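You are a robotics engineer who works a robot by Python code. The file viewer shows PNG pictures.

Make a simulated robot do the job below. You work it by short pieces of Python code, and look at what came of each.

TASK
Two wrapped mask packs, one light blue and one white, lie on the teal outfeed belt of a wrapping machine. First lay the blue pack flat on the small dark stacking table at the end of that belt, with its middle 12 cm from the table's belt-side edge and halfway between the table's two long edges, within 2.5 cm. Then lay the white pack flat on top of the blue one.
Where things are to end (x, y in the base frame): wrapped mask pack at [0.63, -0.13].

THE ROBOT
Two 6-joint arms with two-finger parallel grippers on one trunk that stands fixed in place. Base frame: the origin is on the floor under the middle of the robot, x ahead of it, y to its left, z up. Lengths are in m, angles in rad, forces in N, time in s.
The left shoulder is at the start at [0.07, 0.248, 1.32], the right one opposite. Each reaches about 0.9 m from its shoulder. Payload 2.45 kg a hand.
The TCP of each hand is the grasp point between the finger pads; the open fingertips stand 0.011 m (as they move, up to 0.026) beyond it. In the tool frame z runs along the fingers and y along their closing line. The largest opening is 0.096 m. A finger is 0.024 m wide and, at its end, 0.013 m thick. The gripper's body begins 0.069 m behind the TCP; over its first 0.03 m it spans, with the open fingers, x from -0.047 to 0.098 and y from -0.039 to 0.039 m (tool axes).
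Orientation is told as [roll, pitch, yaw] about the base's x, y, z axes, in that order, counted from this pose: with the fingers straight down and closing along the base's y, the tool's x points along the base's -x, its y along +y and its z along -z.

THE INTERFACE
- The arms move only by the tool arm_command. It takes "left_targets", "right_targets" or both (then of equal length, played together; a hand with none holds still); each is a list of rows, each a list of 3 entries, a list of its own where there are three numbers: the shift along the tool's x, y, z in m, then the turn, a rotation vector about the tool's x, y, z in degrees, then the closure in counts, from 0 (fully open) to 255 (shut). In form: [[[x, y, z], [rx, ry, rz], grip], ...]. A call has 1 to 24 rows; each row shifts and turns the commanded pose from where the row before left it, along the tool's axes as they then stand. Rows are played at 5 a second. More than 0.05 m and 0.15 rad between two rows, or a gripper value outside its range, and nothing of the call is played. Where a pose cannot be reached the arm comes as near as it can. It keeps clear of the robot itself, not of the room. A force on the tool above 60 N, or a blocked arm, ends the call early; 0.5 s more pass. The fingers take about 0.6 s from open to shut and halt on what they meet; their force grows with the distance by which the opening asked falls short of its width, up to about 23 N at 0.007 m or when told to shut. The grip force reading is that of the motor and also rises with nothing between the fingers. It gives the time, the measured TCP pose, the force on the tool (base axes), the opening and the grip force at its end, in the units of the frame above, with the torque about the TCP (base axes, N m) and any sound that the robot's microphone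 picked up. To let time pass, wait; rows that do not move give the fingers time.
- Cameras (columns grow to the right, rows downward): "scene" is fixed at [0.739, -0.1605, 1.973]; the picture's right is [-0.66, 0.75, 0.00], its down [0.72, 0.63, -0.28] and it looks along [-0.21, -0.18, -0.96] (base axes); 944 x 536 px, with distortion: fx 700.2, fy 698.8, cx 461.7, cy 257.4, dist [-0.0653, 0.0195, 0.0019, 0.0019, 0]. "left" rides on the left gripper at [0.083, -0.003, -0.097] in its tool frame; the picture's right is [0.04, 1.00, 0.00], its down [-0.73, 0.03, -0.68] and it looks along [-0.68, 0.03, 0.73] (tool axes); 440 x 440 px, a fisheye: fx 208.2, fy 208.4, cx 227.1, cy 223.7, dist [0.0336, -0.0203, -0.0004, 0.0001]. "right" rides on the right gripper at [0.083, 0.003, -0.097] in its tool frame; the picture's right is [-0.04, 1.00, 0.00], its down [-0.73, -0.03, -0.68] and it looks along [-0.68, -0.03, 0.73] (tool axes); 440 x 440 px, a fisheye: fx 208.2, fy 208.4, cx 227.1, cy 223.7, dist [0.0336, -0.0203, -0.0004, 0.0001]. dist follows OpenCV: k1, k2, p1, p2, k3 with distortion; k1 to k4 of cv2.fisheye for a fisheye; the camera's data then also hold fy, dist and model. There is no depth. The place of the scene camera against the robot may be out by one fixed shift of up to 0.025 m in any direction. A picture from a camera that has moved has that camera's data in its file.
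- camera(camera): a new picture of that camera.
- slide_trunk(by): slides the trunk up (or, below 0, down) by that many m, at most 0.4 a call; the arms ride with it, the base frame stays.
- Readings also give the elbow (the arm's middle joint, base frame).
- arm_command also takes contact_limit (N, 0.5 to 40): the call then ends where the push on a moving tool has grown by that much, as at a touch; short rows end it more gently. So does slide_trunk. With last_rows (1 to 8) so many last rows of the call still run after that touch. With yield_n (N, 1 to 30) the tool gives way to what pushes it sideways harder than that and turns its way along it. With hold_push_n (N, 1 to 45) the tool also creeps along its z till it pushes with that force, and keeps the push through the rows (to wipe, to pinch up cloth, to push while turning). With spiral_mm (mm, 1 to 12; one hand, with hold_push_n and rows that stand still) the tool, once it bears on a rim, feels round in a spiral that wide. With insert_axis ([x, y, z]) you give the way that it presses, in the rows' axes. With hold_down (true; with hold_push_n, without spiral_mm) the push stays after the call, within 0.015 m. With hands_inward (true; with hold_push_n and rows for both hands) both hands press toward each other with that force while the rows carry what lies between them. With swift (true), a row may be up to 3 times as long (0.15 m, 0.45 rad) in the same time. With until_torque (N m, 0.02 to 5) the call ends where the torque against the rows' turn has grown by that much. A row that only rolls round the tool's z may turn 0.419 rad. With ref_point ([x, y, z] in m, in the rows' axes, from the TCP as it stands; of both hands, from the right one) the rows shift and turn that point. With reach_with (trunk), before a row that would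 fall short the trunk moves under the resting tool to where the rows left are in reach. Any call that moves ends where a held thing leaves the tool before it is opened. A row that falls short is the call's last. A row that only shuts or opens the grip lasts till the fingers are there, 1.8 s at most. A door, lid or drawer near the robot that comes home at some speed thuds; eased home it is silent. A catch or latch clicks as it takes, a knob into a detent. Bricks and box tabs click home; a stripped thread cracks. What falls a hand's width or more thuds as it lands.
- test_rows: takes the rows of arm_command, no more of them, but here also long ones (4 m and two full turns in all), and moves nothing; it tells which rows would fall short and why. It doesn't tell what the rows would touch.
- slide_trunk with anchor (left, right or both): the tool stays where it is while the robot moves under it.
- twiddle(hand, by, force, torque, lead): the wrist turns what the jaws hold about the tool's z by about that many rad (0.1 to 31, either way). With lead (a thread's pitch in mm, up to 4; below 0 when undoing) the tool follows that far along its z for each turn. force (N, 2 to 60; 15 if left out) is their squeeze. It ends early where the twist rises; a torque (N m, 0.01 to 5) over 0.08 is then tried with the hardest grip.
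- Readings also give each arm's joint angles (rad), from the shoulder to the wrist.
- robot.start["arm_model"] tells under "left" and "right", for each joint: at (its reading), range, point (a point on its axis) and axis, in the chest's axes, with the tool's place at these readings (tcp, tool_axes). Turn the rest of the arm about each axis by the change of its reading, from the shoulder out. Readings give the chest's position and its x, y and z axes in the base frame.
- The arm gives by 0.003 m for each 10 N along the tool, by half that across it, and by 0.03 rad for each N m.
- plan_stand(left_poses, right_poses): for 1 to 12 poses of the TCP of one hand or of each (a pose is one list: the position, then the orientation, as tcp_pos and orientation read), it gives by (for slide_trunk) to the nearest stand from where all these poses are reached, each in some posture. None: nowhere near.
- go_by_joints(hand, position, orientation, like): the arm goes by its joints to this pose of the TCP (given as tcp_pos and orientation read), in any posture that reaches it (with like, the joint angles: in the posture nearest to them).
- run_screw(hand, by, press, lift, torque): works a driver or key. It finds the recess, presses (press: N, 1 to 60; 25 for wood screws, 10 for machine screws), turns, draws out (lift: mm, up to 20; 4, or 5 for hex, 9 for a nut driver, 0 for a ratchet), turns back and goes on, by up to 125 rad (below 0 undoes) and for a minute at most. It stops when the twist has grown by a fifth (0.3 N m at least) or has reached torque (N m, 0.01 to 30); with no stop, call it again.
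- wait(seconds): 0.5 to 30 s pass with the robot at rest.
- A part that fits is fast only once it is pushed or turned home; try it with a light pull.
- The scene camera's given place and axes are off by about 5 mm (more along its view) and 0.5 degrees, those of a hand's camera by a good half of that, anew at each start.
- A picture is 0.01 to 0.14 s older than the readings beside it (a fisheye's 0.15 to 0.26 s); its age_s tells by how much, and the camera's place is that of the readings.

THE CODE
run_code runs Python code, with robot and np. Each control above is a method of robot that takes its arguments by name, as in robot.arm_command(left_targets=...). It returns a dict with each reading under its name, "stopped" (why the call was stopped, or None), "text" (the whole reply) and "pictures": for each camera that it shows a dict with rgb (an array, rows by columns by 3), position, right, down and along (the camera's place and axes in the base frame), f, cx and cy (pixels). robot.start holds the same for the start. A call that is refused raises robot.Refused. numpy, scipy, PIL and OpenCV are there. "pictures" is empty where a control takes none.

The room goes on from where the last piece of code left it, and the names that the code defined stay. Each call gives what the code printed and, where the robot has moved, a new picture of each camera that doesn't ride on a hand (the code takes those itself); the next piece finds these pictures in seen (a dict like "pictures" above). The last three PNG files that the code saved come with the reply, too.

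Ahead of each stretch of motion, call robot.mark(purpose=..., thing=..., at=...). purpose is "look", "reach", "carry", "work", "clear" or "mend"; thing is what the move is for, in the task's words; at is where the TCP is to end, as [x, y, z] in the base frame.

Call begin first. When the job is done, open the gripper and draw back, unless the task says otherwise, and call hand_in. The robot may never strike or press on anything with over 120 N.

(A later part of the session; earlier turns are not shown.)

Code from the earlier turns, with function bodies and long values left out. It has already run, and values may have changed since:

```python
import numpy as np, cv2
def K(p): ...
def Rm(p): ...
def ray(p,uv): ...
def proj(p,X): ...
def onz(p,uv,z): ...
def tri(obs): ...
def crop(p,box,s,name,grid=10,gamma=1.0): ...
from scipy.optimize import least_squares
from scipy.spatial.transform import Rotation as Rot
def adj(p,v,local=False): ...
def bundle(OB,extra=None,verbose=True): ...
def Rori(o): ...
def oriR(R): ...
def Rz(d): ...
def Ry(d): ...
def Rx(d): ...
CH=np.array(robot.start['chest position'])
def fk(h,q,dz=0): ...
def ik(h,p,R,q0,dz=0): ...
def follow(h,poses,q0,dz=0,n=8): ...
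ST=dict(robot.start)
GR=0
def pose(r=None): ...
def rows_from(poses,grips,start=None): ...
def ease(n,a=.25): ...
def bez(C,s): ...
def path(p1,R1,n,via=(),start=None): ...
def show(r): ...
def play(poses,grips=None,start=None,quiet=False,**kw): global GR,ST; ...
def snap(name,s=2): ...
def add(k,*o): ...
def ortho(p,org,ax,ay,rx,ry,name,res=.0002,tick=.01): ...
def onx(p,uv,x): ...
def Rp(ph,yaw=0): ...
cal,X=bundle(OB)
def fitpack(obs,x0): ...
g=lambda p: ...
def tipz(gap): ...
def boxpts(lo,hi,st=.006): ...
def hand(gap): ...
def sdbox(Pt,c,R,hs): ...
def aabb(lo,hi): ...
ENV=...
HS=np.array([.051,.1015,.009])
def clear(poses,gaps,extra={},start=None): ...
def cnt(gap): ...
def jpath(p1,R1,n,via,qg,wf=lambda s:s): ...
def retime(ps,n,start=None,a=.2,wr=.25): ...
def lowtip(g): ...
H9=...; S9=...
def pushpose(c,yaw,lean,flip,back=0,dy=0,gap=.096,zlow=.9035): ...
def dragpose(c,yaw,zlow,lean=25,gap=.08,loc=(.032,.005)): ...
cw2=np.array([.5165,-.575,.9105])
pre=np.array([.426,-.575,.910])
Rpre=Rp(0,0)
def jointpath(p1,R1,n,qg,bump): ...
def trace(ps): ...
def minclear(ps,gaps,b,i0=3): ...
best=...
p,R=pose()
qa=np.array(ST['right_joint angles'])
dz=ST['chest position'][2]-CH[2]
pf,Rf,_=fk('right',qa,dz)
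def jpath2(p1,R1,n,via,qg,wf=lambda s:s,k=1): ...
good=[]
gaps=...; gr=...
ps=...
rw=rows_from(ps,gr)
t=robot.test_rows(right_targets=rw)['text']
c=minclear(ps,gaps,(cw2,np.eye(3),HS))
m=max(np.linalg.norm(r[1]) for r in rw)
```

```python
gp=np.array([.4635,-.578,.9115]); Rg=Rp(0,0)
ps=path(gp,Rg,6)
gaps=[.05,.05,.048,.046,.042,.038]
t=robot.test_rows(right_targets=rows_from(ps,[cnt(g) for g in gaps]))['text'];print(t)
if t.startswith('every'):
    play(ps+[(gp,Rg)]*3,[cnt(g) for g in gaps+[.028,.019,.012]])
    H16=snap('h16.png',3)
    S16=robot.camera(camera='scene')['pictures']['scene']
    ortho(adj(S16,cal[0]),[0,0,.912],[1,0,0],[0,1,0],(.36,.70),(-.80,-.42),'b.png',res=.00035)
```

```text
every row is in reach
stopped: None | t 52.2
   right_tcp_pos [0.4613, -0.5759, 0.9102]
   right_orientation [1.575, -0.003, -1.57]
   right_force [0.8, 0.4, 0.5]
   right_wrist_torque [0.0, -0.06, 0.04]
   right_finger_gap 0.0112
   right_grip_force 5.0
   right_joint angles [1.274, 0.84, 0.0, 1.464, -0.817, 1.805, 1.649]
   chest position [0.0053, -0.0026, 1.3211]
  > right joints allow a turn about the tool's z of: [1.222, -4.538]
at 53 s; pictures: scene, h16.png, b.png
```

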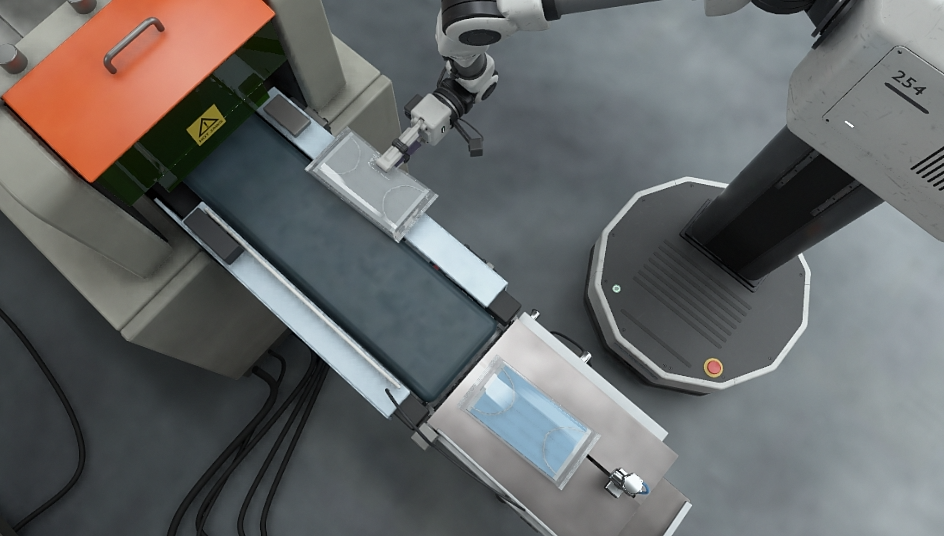

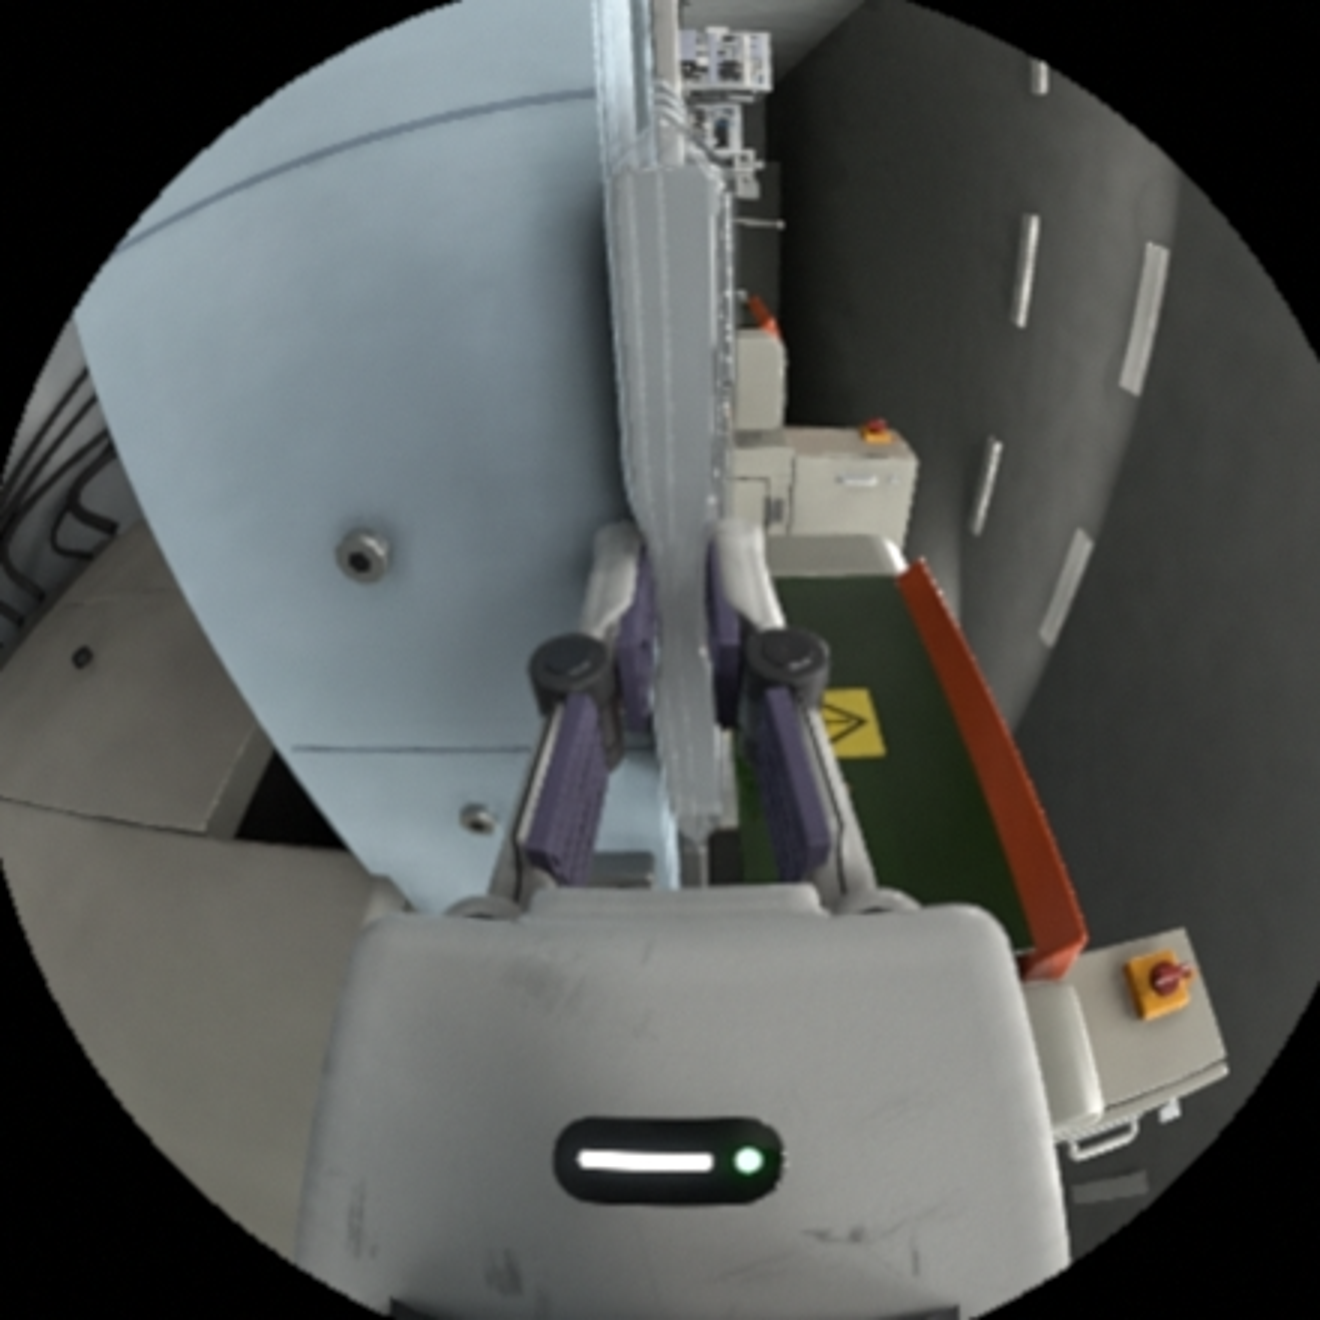

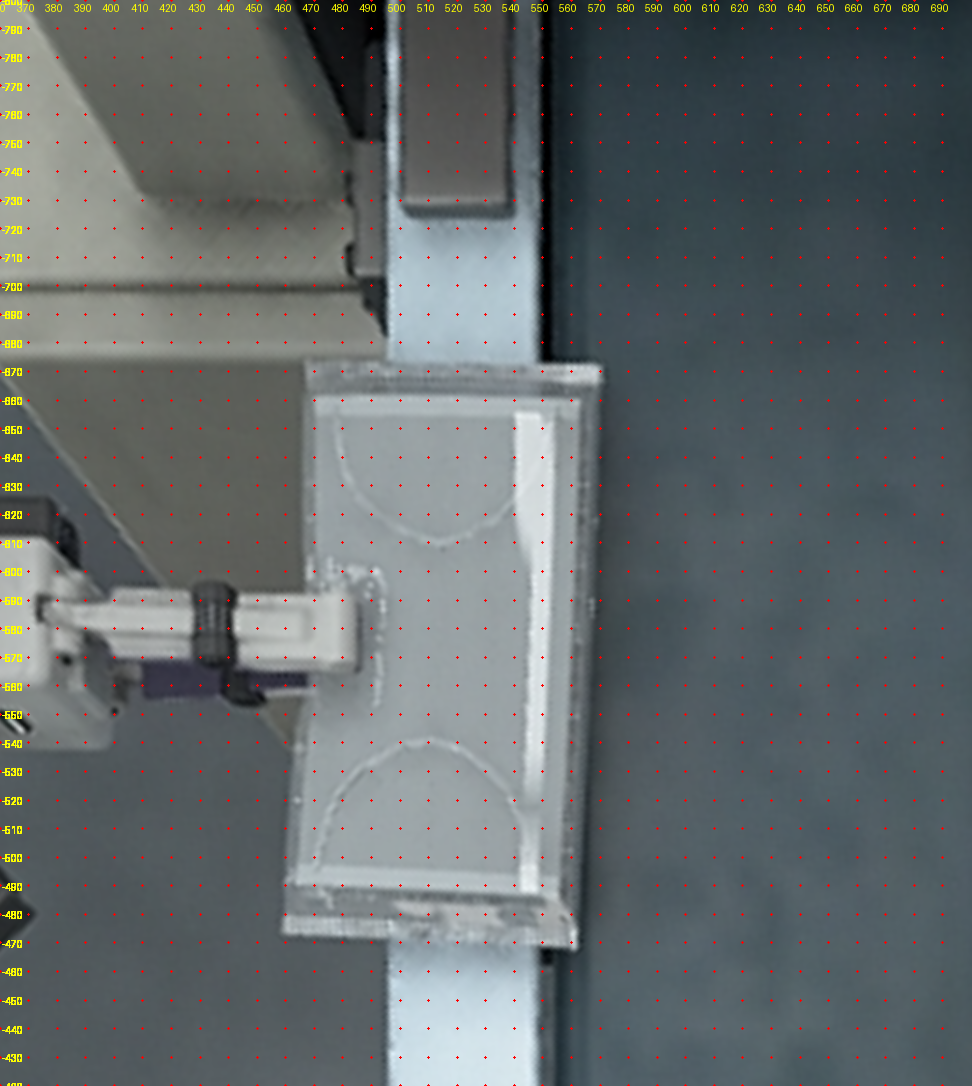

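```python
p,R=pose()
t1=np.array([.577,-.136,.94]); R1=Rp(5,0)
rv=Rot.from_matrix(R1@R.T).as_rotvec()
ps=retime([(bez([p,p+[.003,0,.105],[.585,-.56,.985],[.578,-.15,1.0],t1],s),Rot.from_rotvec(rv*s).as_matrix()@R) for s in np.linspace(0,1,61)[1:]],22,a=.3)
clear(ps,[.011]*22)
t=robot.test_rows(right_targets=rows_from(ps,[GR]*22))['text'];print(t)
if t.startswith('every'):
    robot.mark(purpose='carry',thing='white mask pack',at=[.578,-.136,.9])
    play(ps)
    H17=snap('h17.png',3)
    S17=robot.camera(camera='scene')['pictures']['scene']
    ortho(adj(S17,cal[0]),[0,0,.866],[1,0,0],[0,1,0],(.48,.78),(-.29,.02),'b.png',res=.00028)
    ortho(adj(H17,cal[1]),[.585,0,0],[0,1,0],[0,0,1],(-.26,0),(.83,.97),'c.png',res=.0002)
```

```text
[ 0.461 -0.576  0.913] pitch -0 gap 0.011 {'rail': 7}
[ 0.462 -0.576  0.92 ] pitch -0 gap 0.011 {'rail': 8}
[ 0.464 -0.575  0.933] pitch 0 gap 0.011 {'rail': 18}
[ 0.471 -0.572  0.949] pitch 0 gap 0.011 {}
[ 0.484 -0.563  0.966] pitch 1 gap 0.011 {}
[ 0.5   -0.543  0.978] pitch 1 gap 0.011 {}
[ 0.516 -0.515  0.984] pitch 2 gap 0.011 {}
[ 0.53  -0.484  0.988] pitch 2 gap 0.011 {}
[ 0.54  -0.452  0.989] pitch 2 gap 0.011 {}
[ 0.549 -0.419  0.989] pitch 3 gap 0.011 {}
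[ 0.556 -0.386  0.988] pitch 3 gap 0.011 {}
[ 0.562 -0.353  0.986] pitch 3 gap 0.011 {}
[ 0.567 -0.319  0.984] pitch 3 gap 0.011 {}
[ 0.571 -0.286  0.982] pitch 3 gap 0.011 {}
[ 0.573 -0.252  0.978] pitch 4 gap 0.011 {}
[ 0.576 -0.219  0.973] pitch 4 gap 0.011 {}
[ 0.577 -0.191  0.968] pitch 4 gap 0.011 {}
[ 0.577 -0.169  0.962] pitch 4 gap 0.011 {}
[ 0.577 -0.152  0.956] pitch 5 gap 0.011 {}
[ 0.577 -0.141  0.948] pitch 5 gap 0.011 {}
[ 0.577 -0.137  0.942] pitch 5 gap 0.011 {}
[ 0.577 -0.136  0.94 ] pitch 5 gap 0.011 {}
every row is in reach
stopped: None | t 57.8
   right_tcp_pos [0.5794, -0.1384, 0.9419]
   right_orientation [1.482, 0.002, -1.572]
   right_force [-0.4, -0.8, 0.2]
   right_wrist_torque [0.01, 0.01, 0.0]
   right_finger_gap 0.0112
   right_grip_force 4.5
   right_joint angles [1.517, -0.333, 0.0, 1.799, 0.342, 1.756, 1.648]
   chest position [0.0052, -0.0006, 1.3193]
  > right joints allow a turn about the tool's z of: [1.222, -4.538]
at 59 s; pictures: scene, h17.png, b.png, c.png
```

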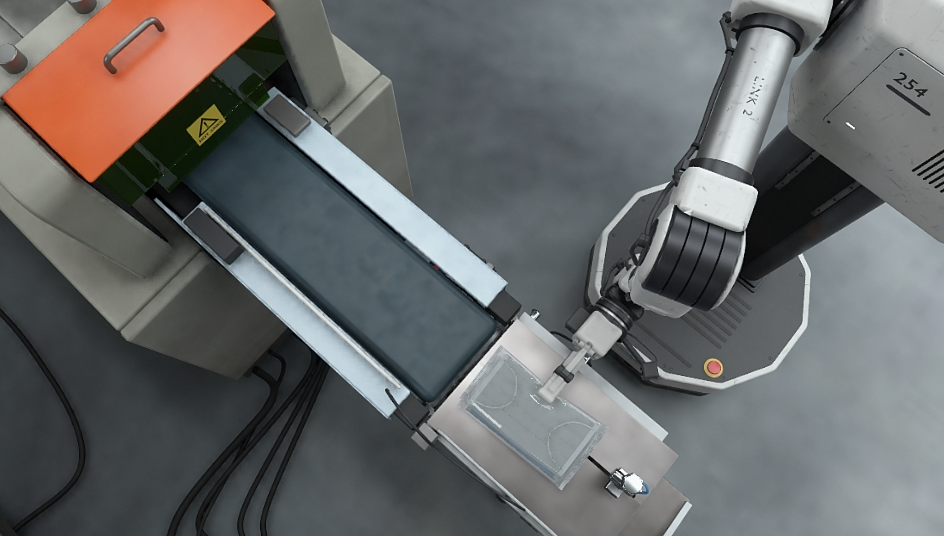

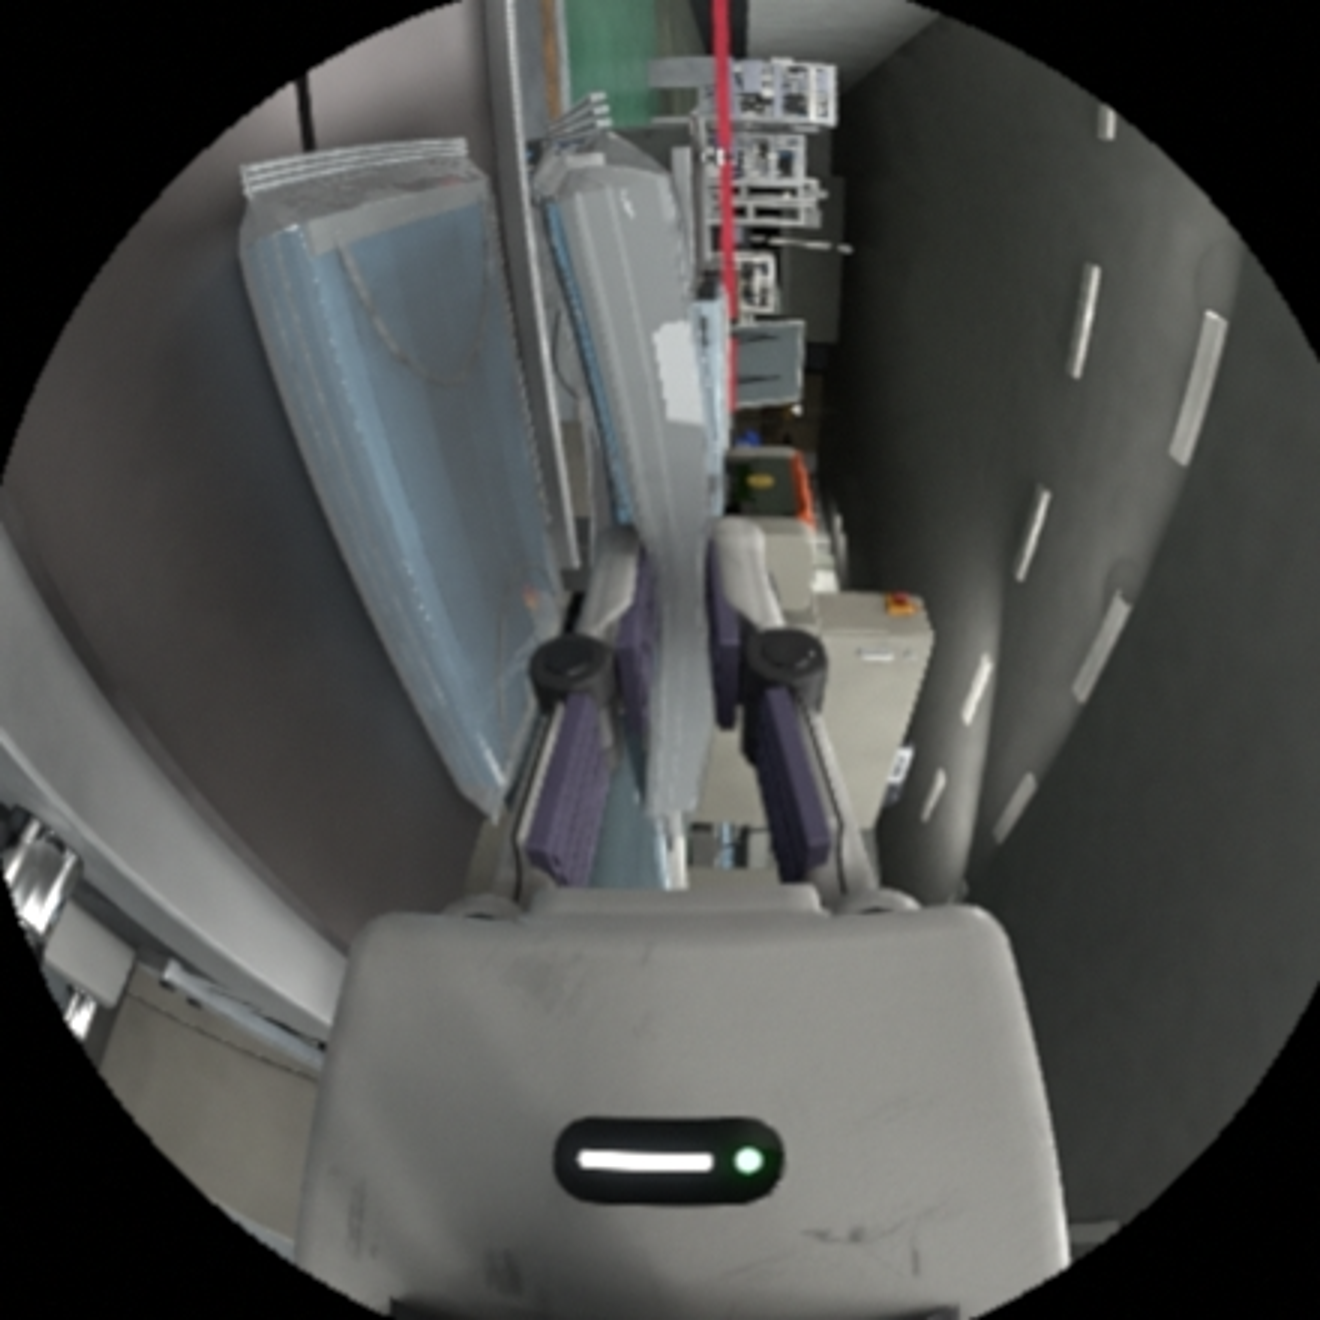

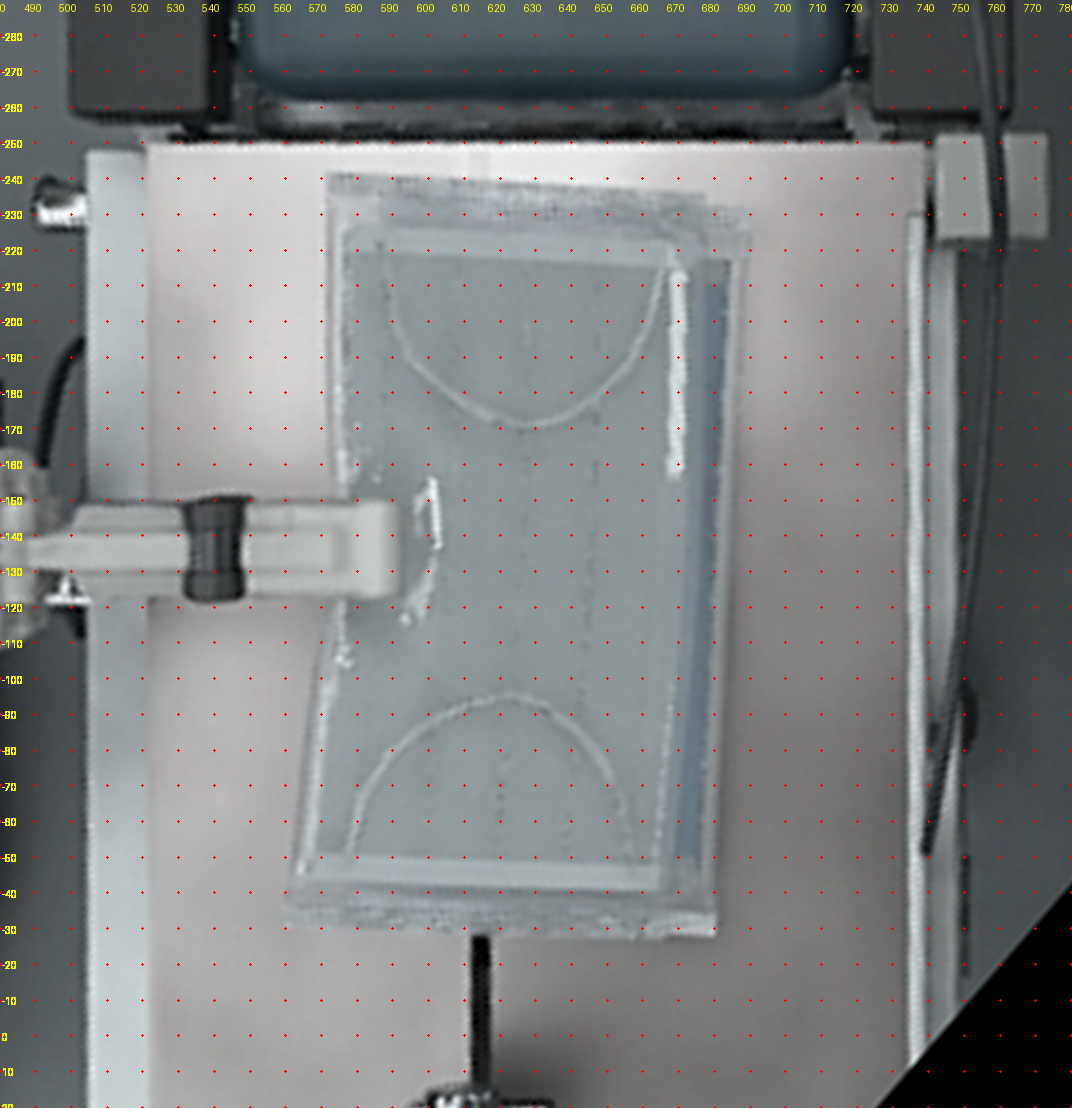

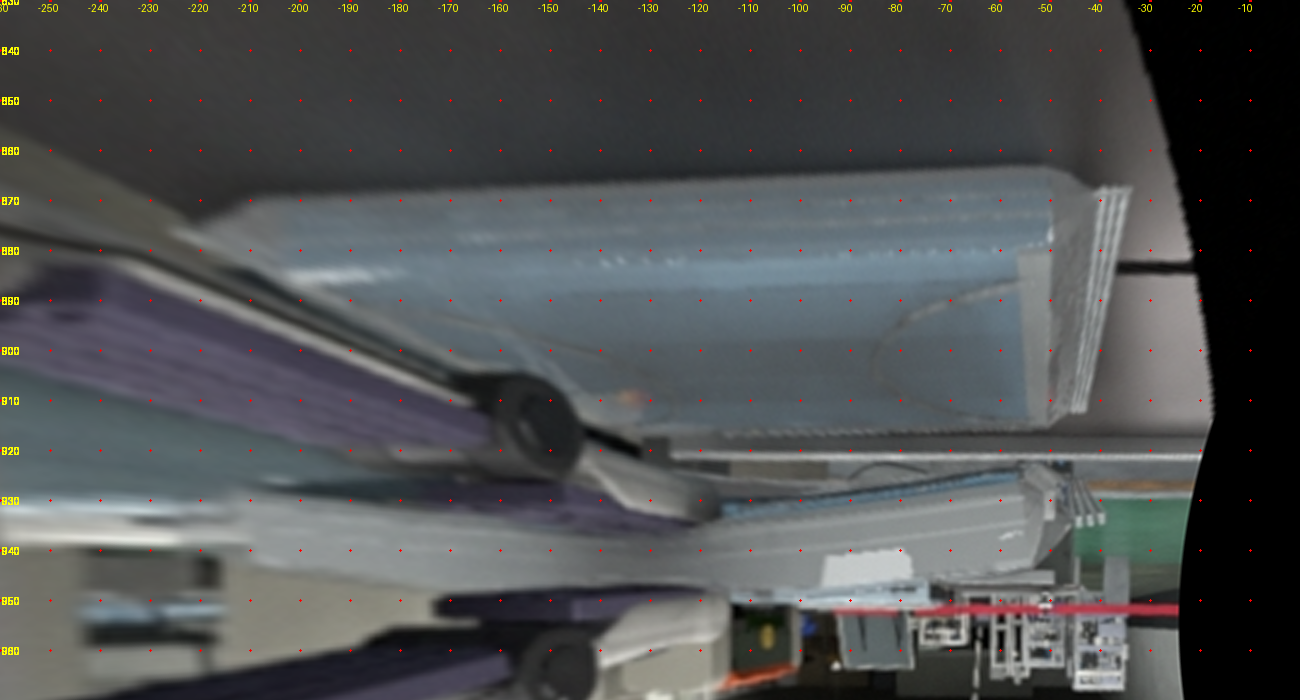

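```python
s9=adj(S9,cal[0]); h17=adj(H17,cal[1]); h9=adj(H9,cal[1])
sp=lambda x,y: proj(s9,[x,y,.866])
print('n+',tri([(s9,sp(.5767,-.0335)),(h17,(80.3,54.7))]))
print('f+',tri([(s9,sp(.681,-.0275)),(h17,(155.3,45.5))]))
print('loop+',tri([(s9,sp(.630,-.0975)),(h9,(273,46.7)),(h17,(150,128))]))
print('loop-',tri([(s9,sp(.636,-.1675)),(h9,(281,137))]))
print('n-',tri([(s9,sp(.587,-.2365)),(h9,(226.7,222.3)),(h17,(164.5,273.5))]))
```

```text
n+ (array([ 0.57796233, -0.03495743,  0.87385704]), [np.float64(0.00046996777369079276), np.float64(0.00046996777369080615)])
f+ (array([ 0.68155115, -0.02927199,  0.87426623]), [np.float64(0.0006859748788806615), np.float64(0.0006859748788806693)])
loop+ (array([ 0.63186804, -0.09929518,  0.88039622]), [np.float64(0.000884587247281977), np.float64(0.0013786155226393135), np.float64(0.000698861616566641)])
loop- (array([ 0.63765703, -0.16770998,  0.88322574]), [np.float64(0.00013702733579975832), np.float64(0.00013702733579978188)])
n- (array([ 0.58875591, -0.23528382,  0.87214283]), [np.float64(0.0012172648200714363), np.float64(0.0017026821360849166), np.float64(0.002848585832085637)])
at 59 s; pictures: none, as the robot has not moved
```

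```python
ENV['blue']=(np.array([.635,-.132,.873]),Rz(2.8),HS); ENV['table']=aabb((.516,-.251,.83),(.739,.08,.864))
t1=np.array([.581,-.135,.9085]); R1=Rp(11,0)
ps=path(t1,R1,7,via=[[.581,-.135,.93]])
clear(ps[-2:],[.011]*2)
t=robot.test_rows(right_targets=rows_from(ps,[GR]*7))['text'];print(t)
if t.startswith('every'):
    play(ps)
    H18=snap('h18.png',3)
    S18=robot.camera(camera='scene')['pictures']['scene']
    ortho(adj(S18,cal[0]),[0,0,.89],[1,0,0],[0,1,0],(.48,.78),(-.29,.02),'b.png',res=.00028)
```

```text
[ 0.581 -0.135  0.911] pitch 11 gap 0.011 {'table': 22, 'blue': 7}
[ 0.581 -0.135  0.908] pitch 11 gap 0.011 {'table': 20, 'blue': 4}
every row is in reach
stopped: None | t 60.6
   right_tcp_pos [0.5793, -0.1345, 0.9083]
   right_orientation [1.378, 0.0, -1.572]
   right_force [0.8, 0.0, -0.7]
   right_wrist_torque [-0.02, 0.01, 0.0]
   right_finger_gap 0.0112
   right_grip_force 4.9
   right_joint angles [1.485, -0.328, 0.0, 1.747, 0.328, 1.635, 1.627]
   chest position [0.0052, -0.0007, 1.3193]
  > right joints allow a turn about the tool's z of: [1.396, -4.538]
at 61 s; pictures: scene, h18.png, b.png
```

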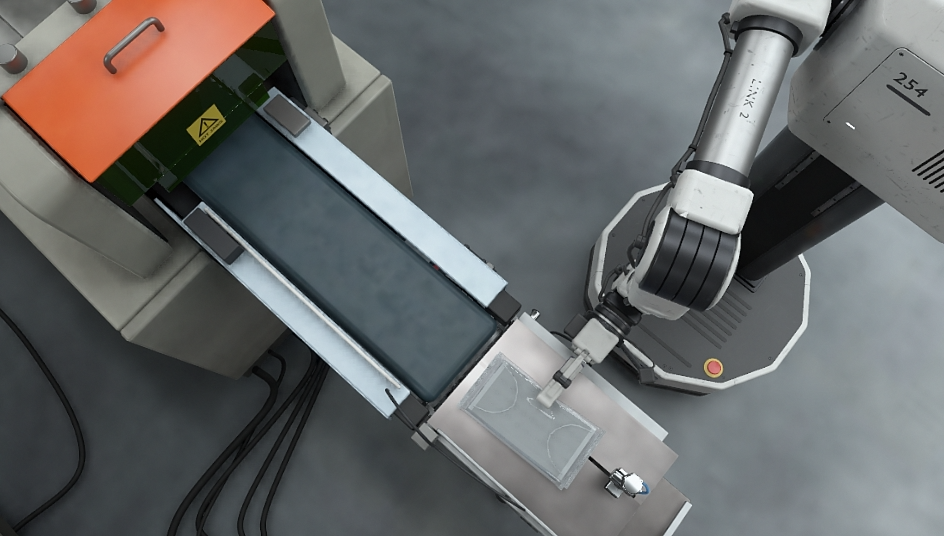

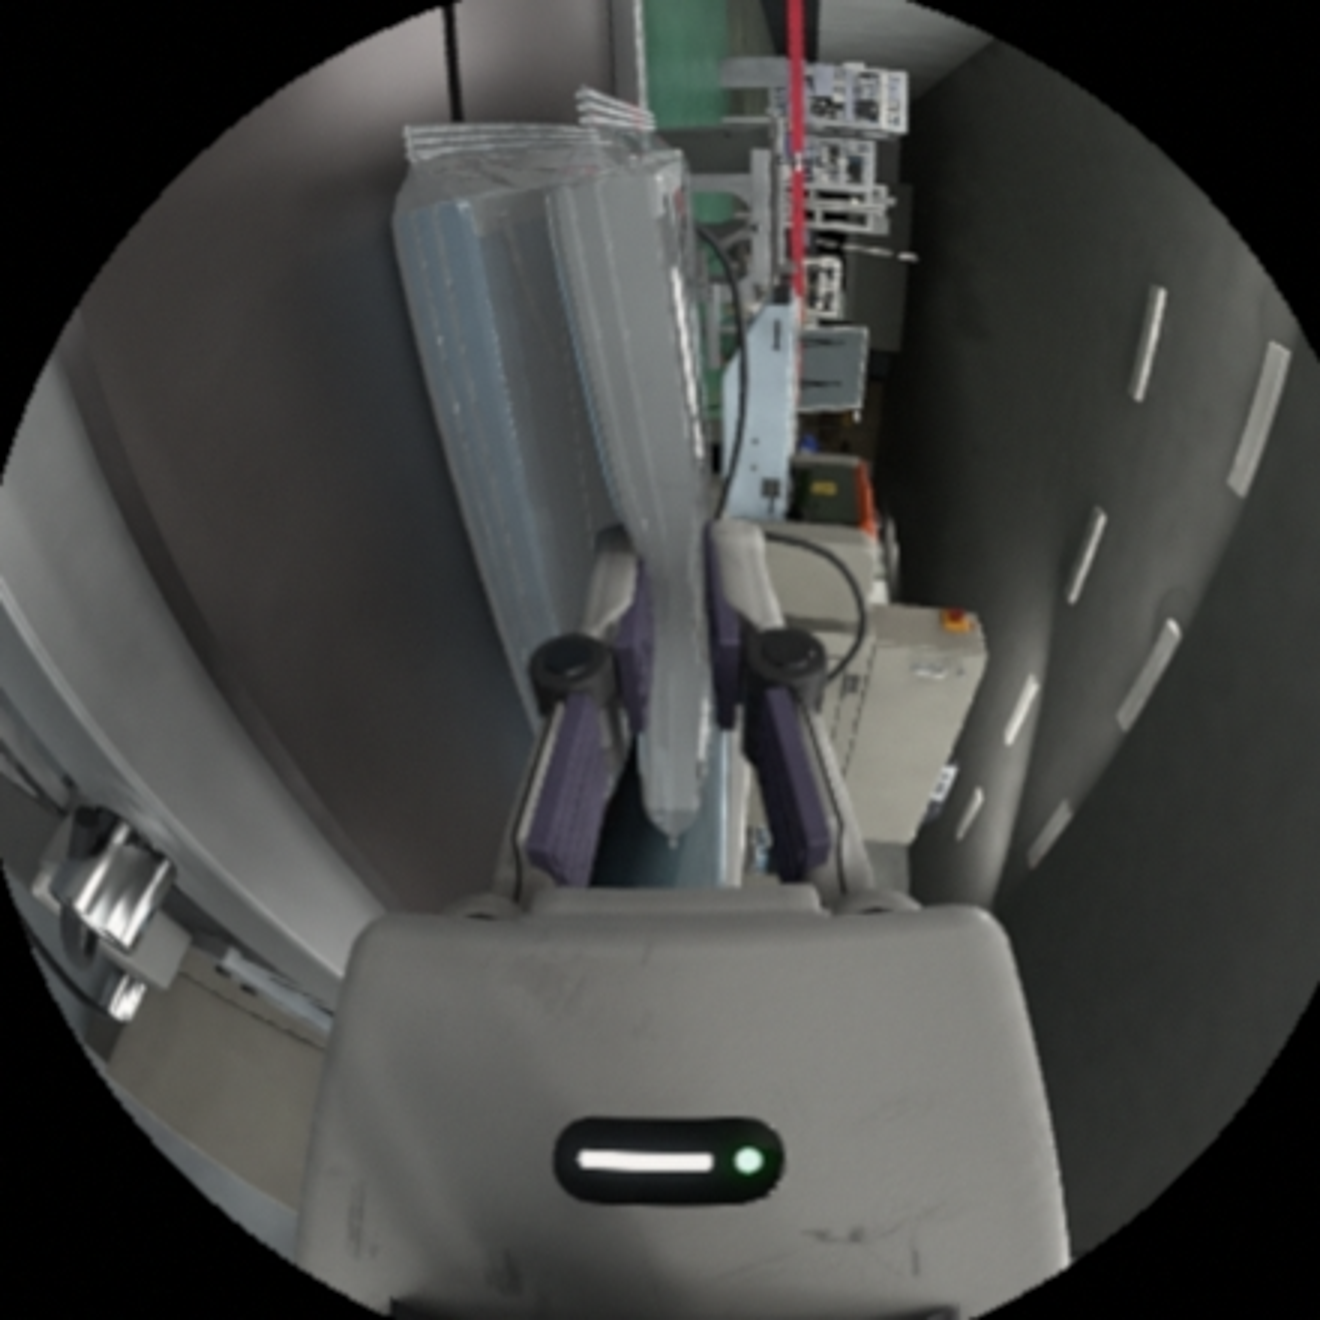

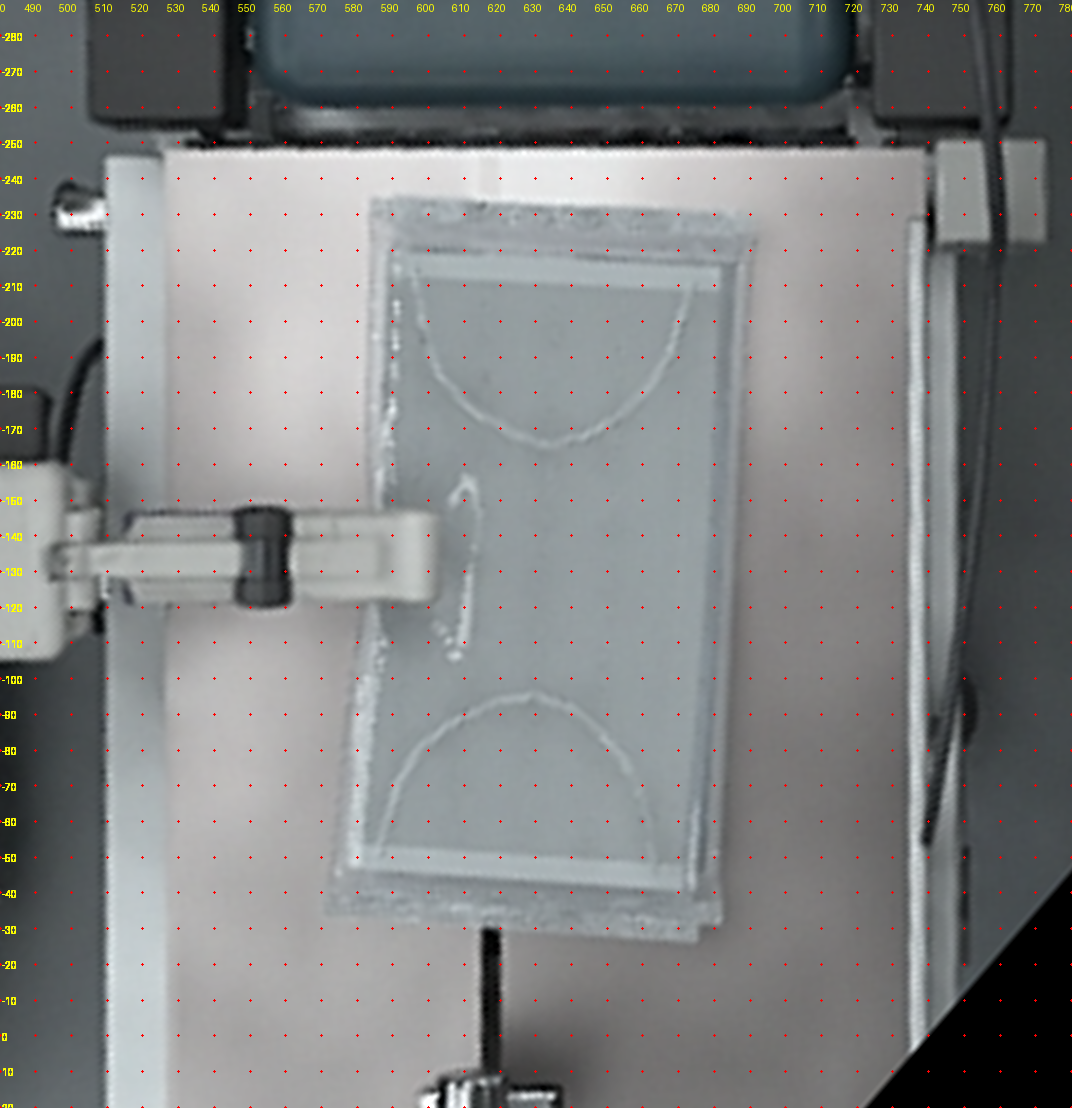

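```python
p,R=pose(); c0=p+R@lowtip(.011); print(c0)
G=[.018,.026,.033,.038,.04,.04,.04,.04,.04,.04]
PH=[12,17,24,31,38,44,49,52,54,55]
DX=[0,0,.001,.004,.009,.016,.025,.034,.042,.046]
DZ=[.001,.002,.002,.002,.001,0,0,0,.001,.003]
gr=[cnt(g) for g in [.016]+[(a+b)/2 for a,b in zip(G,G[1:])]]
for yk in (0,4,8):
    YW=np.linspace(0,yk,10)
    ps=[(c0+[-dx,0,dz]-Rp(ph,y)@lowtip(g),Rp(ph,y)) for g,ph,dx,dz,y in zip(G,PH,DX,DZ,YW)]
    Q,e=trace(ps); t=robot.test_rows(right_targets=rows_from(ps,gr))['text'];print(yk,Q[:,1].min().round(3),e,t)
    if t.startswith('every') and Q[:,1].min()>-.385: break
clear(ps,G)
if t.startswith('every') and e<.001:
    robot.mark(purpose='clear',thing='white mask pack',at=ps[-1][0].tolist())
    play(ps,gr)
    H19=snap('h19.png',3)
    S19=robot.camera(camera='scene')['pictures']['scene']
    ortho(adj(S19,cal[0]),[0,0,.89],[1,0,0],[0,1,0],(.48,.78),(-.29,.02),'b.png',res=.00028)
```

```text
[ 0.59995949 -0.13452487  0.88592703]
0 -0.385 3.7231395290756305e-07 every row is in reach
4 -0.361 7.842746298881843e-08 every row is in reach
[ 0.58  -0.135  0.913] pitch 12 gap 0.018 {'table': 23, 'blue': 5}
[ 0.583 -0.135  0.92 ] pitch 17 gap 0.026 {'table': 24, 'blue': 6}
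[ 0.587 -0.135  0.925] pitch 24 gap 0.033 {'table': 24, 'blue': 6}
[ 0.59  -0.135  0.928] pitch 31 gap 0.038 {'table': 24, 'blue': 6}
[ 0.591 -0.135  0.928] pitch 38 gap 0.040 {'table': 23, 'blue': 5}
[ 0.588 -0.134  0.927] pitch 44 gap 0.040 {'table': 22, 'blue': 4}
[ 0.583 -0.134  0.926] pitch 49 gap 0.040 {'table': 22, 'blue': 9}
[ 0.576 -0.134  0.926] pitch 52 gap 0.040 {'table': 22, 'blue': 14}
[ 0.569 -0.134  0.926] pitch 54 gap 0.040 {'table': 23, 'blue': 20}
[ 0.566 -0.134  0.928] pitch 55 gap 0.040 {'table': 25, 'blue': 24}
stopped: None | t 63.1
   right_tcp_pos [0.5672, -0.134, 0.9271]
   right_orientation [0.614, -0.004, -1.497]
   right_force [0.2, 0.1, 1.2]
   right_wrist_torque [-0.02, -0.03, -0.01]
   right_finger_gap 0.0387
   right_grip_force 0.0
   right_joint angles [1.913, -0.363, 0.0, 1.93, 0.098, 0.635, 1.78]
   chest position [0.0052, -0.0006, 1.3193]
  > right joints allow a turn about the tool's z of: [1.222, -4.712]
at 63 s; pictures: scene, h19.png, b.png
```

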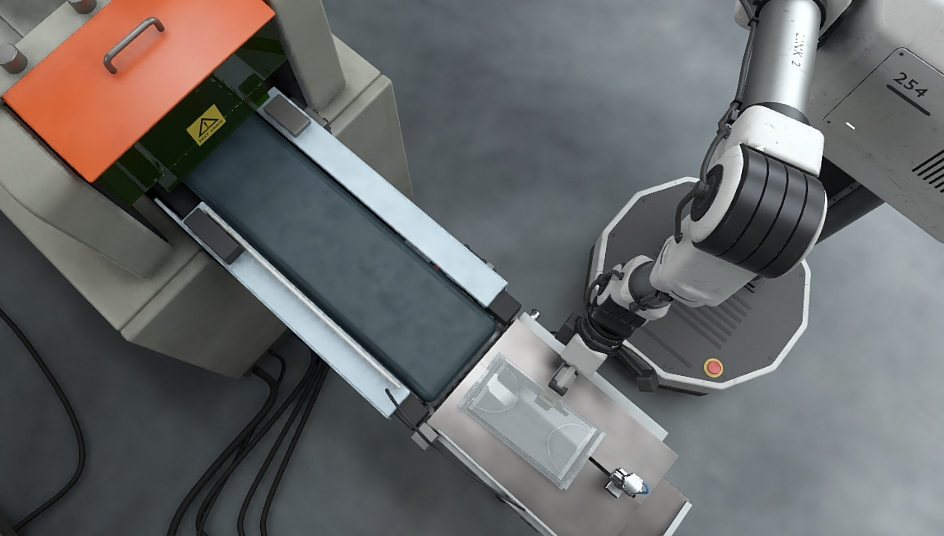

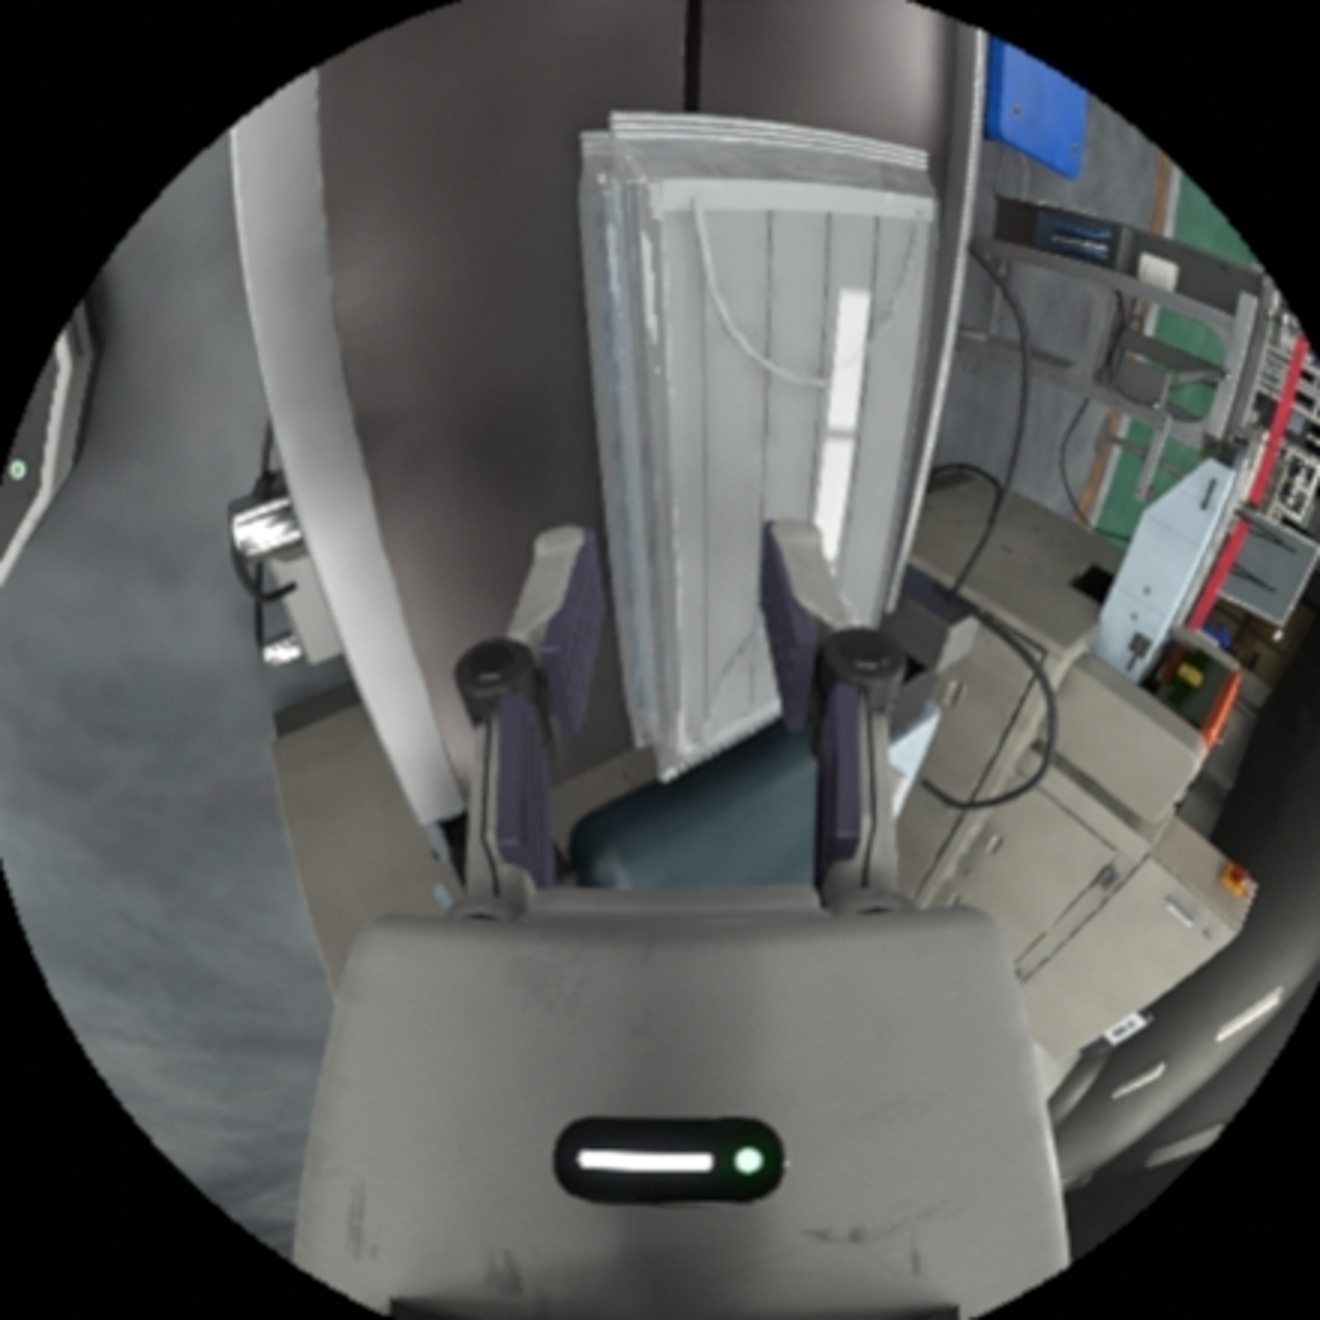

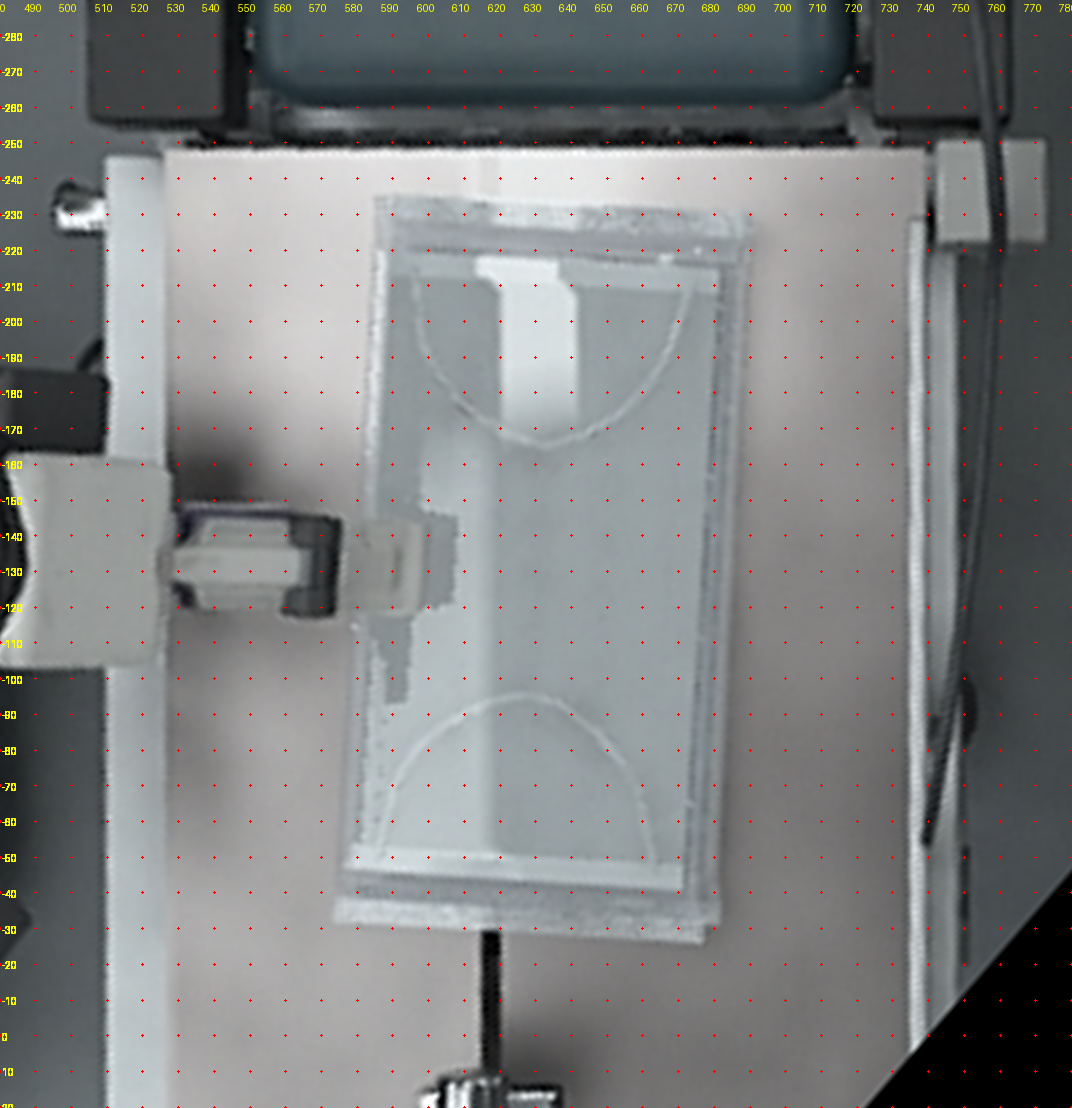

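```python
p,R=pose()
t1=np.array([.53,-.25,1.05])
ps=path(t1,R,9,via=[[.545,-.145,1.02]])
gaps=[.04,.04,.045,.06,.075,.09,.096,.096,.096]; gr=[cnt(g) for g in gaps]
clear(ps,gaps,{'white':(np.array([.631,-.131,.891]),Rz(3),HS)})
t=robot.test_rows(right_targets=rows_from(ps,gr))['text'];print(t)
if t.startswith('every'):
    robot.mark(purpose='clear',thing='white mask pack',at=t1.tolist())
    play(ps,gr)
    H20=snap('h20.png',3)
    S20=robot.camera(camera='scene')['pictures']['scene']
    ortho(adj(S20,cal[0]),[0,0,.873],[1,0,0],[0,1,0],(.48,.78),(-.29,.02),'b.png',res=.00028)
```

```text
[ 0.566 -0.135  0.933] pitch 55 gap 0.040 {'table': 30, 'blue': 27, 'white': 16}
[ 0.562 -0.139  0.95 ] pitch 55 gap 0.040 {'white': 27}
[ 0.555 -0.147  0.974] pitch 55 gap 0.045 {}
[ 0.55  -0.16   0.995] pitch 55 gap 0.060 {}
[ 0.544 -0.178  1.013] pitch 55 gap 0.075 {}
[ 0.539 -0.199  1.028] pitch 55 gap 0.090 {}
[ 0.534 -0.224  1.041] pitch 55 gap 0.096 {}
[ 0.531 -0.243  1.048] pitch 55 gap 0.096 {}
[ 0.53 -0.25  1.05] pitch 55 gap 0.096 {}
every row is in reach
stopped: None | t 65.4
   right_tcp_pos [0.5294, -0.2509, 1.0497]
   right_orientation [0.614, -0.003, -1.496]
   right_force [0.0, 0.5, 0.2]
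   right_wrist_torque [0.0, 0.04, 0.02]
   right_finger_gap 0.0959
   right_grip_force 0.1
   right_joint angles [2.251, 0.058, 0.0, 2.274, -0.066, 0.639, 1.506]
   chest position [0.0062, 0.0004, 1.3202]
  > right joints allow a turn about the tool's z of: [1.396, -4.363]
at 65 s; pictures: scene, h20.png, b.png
```

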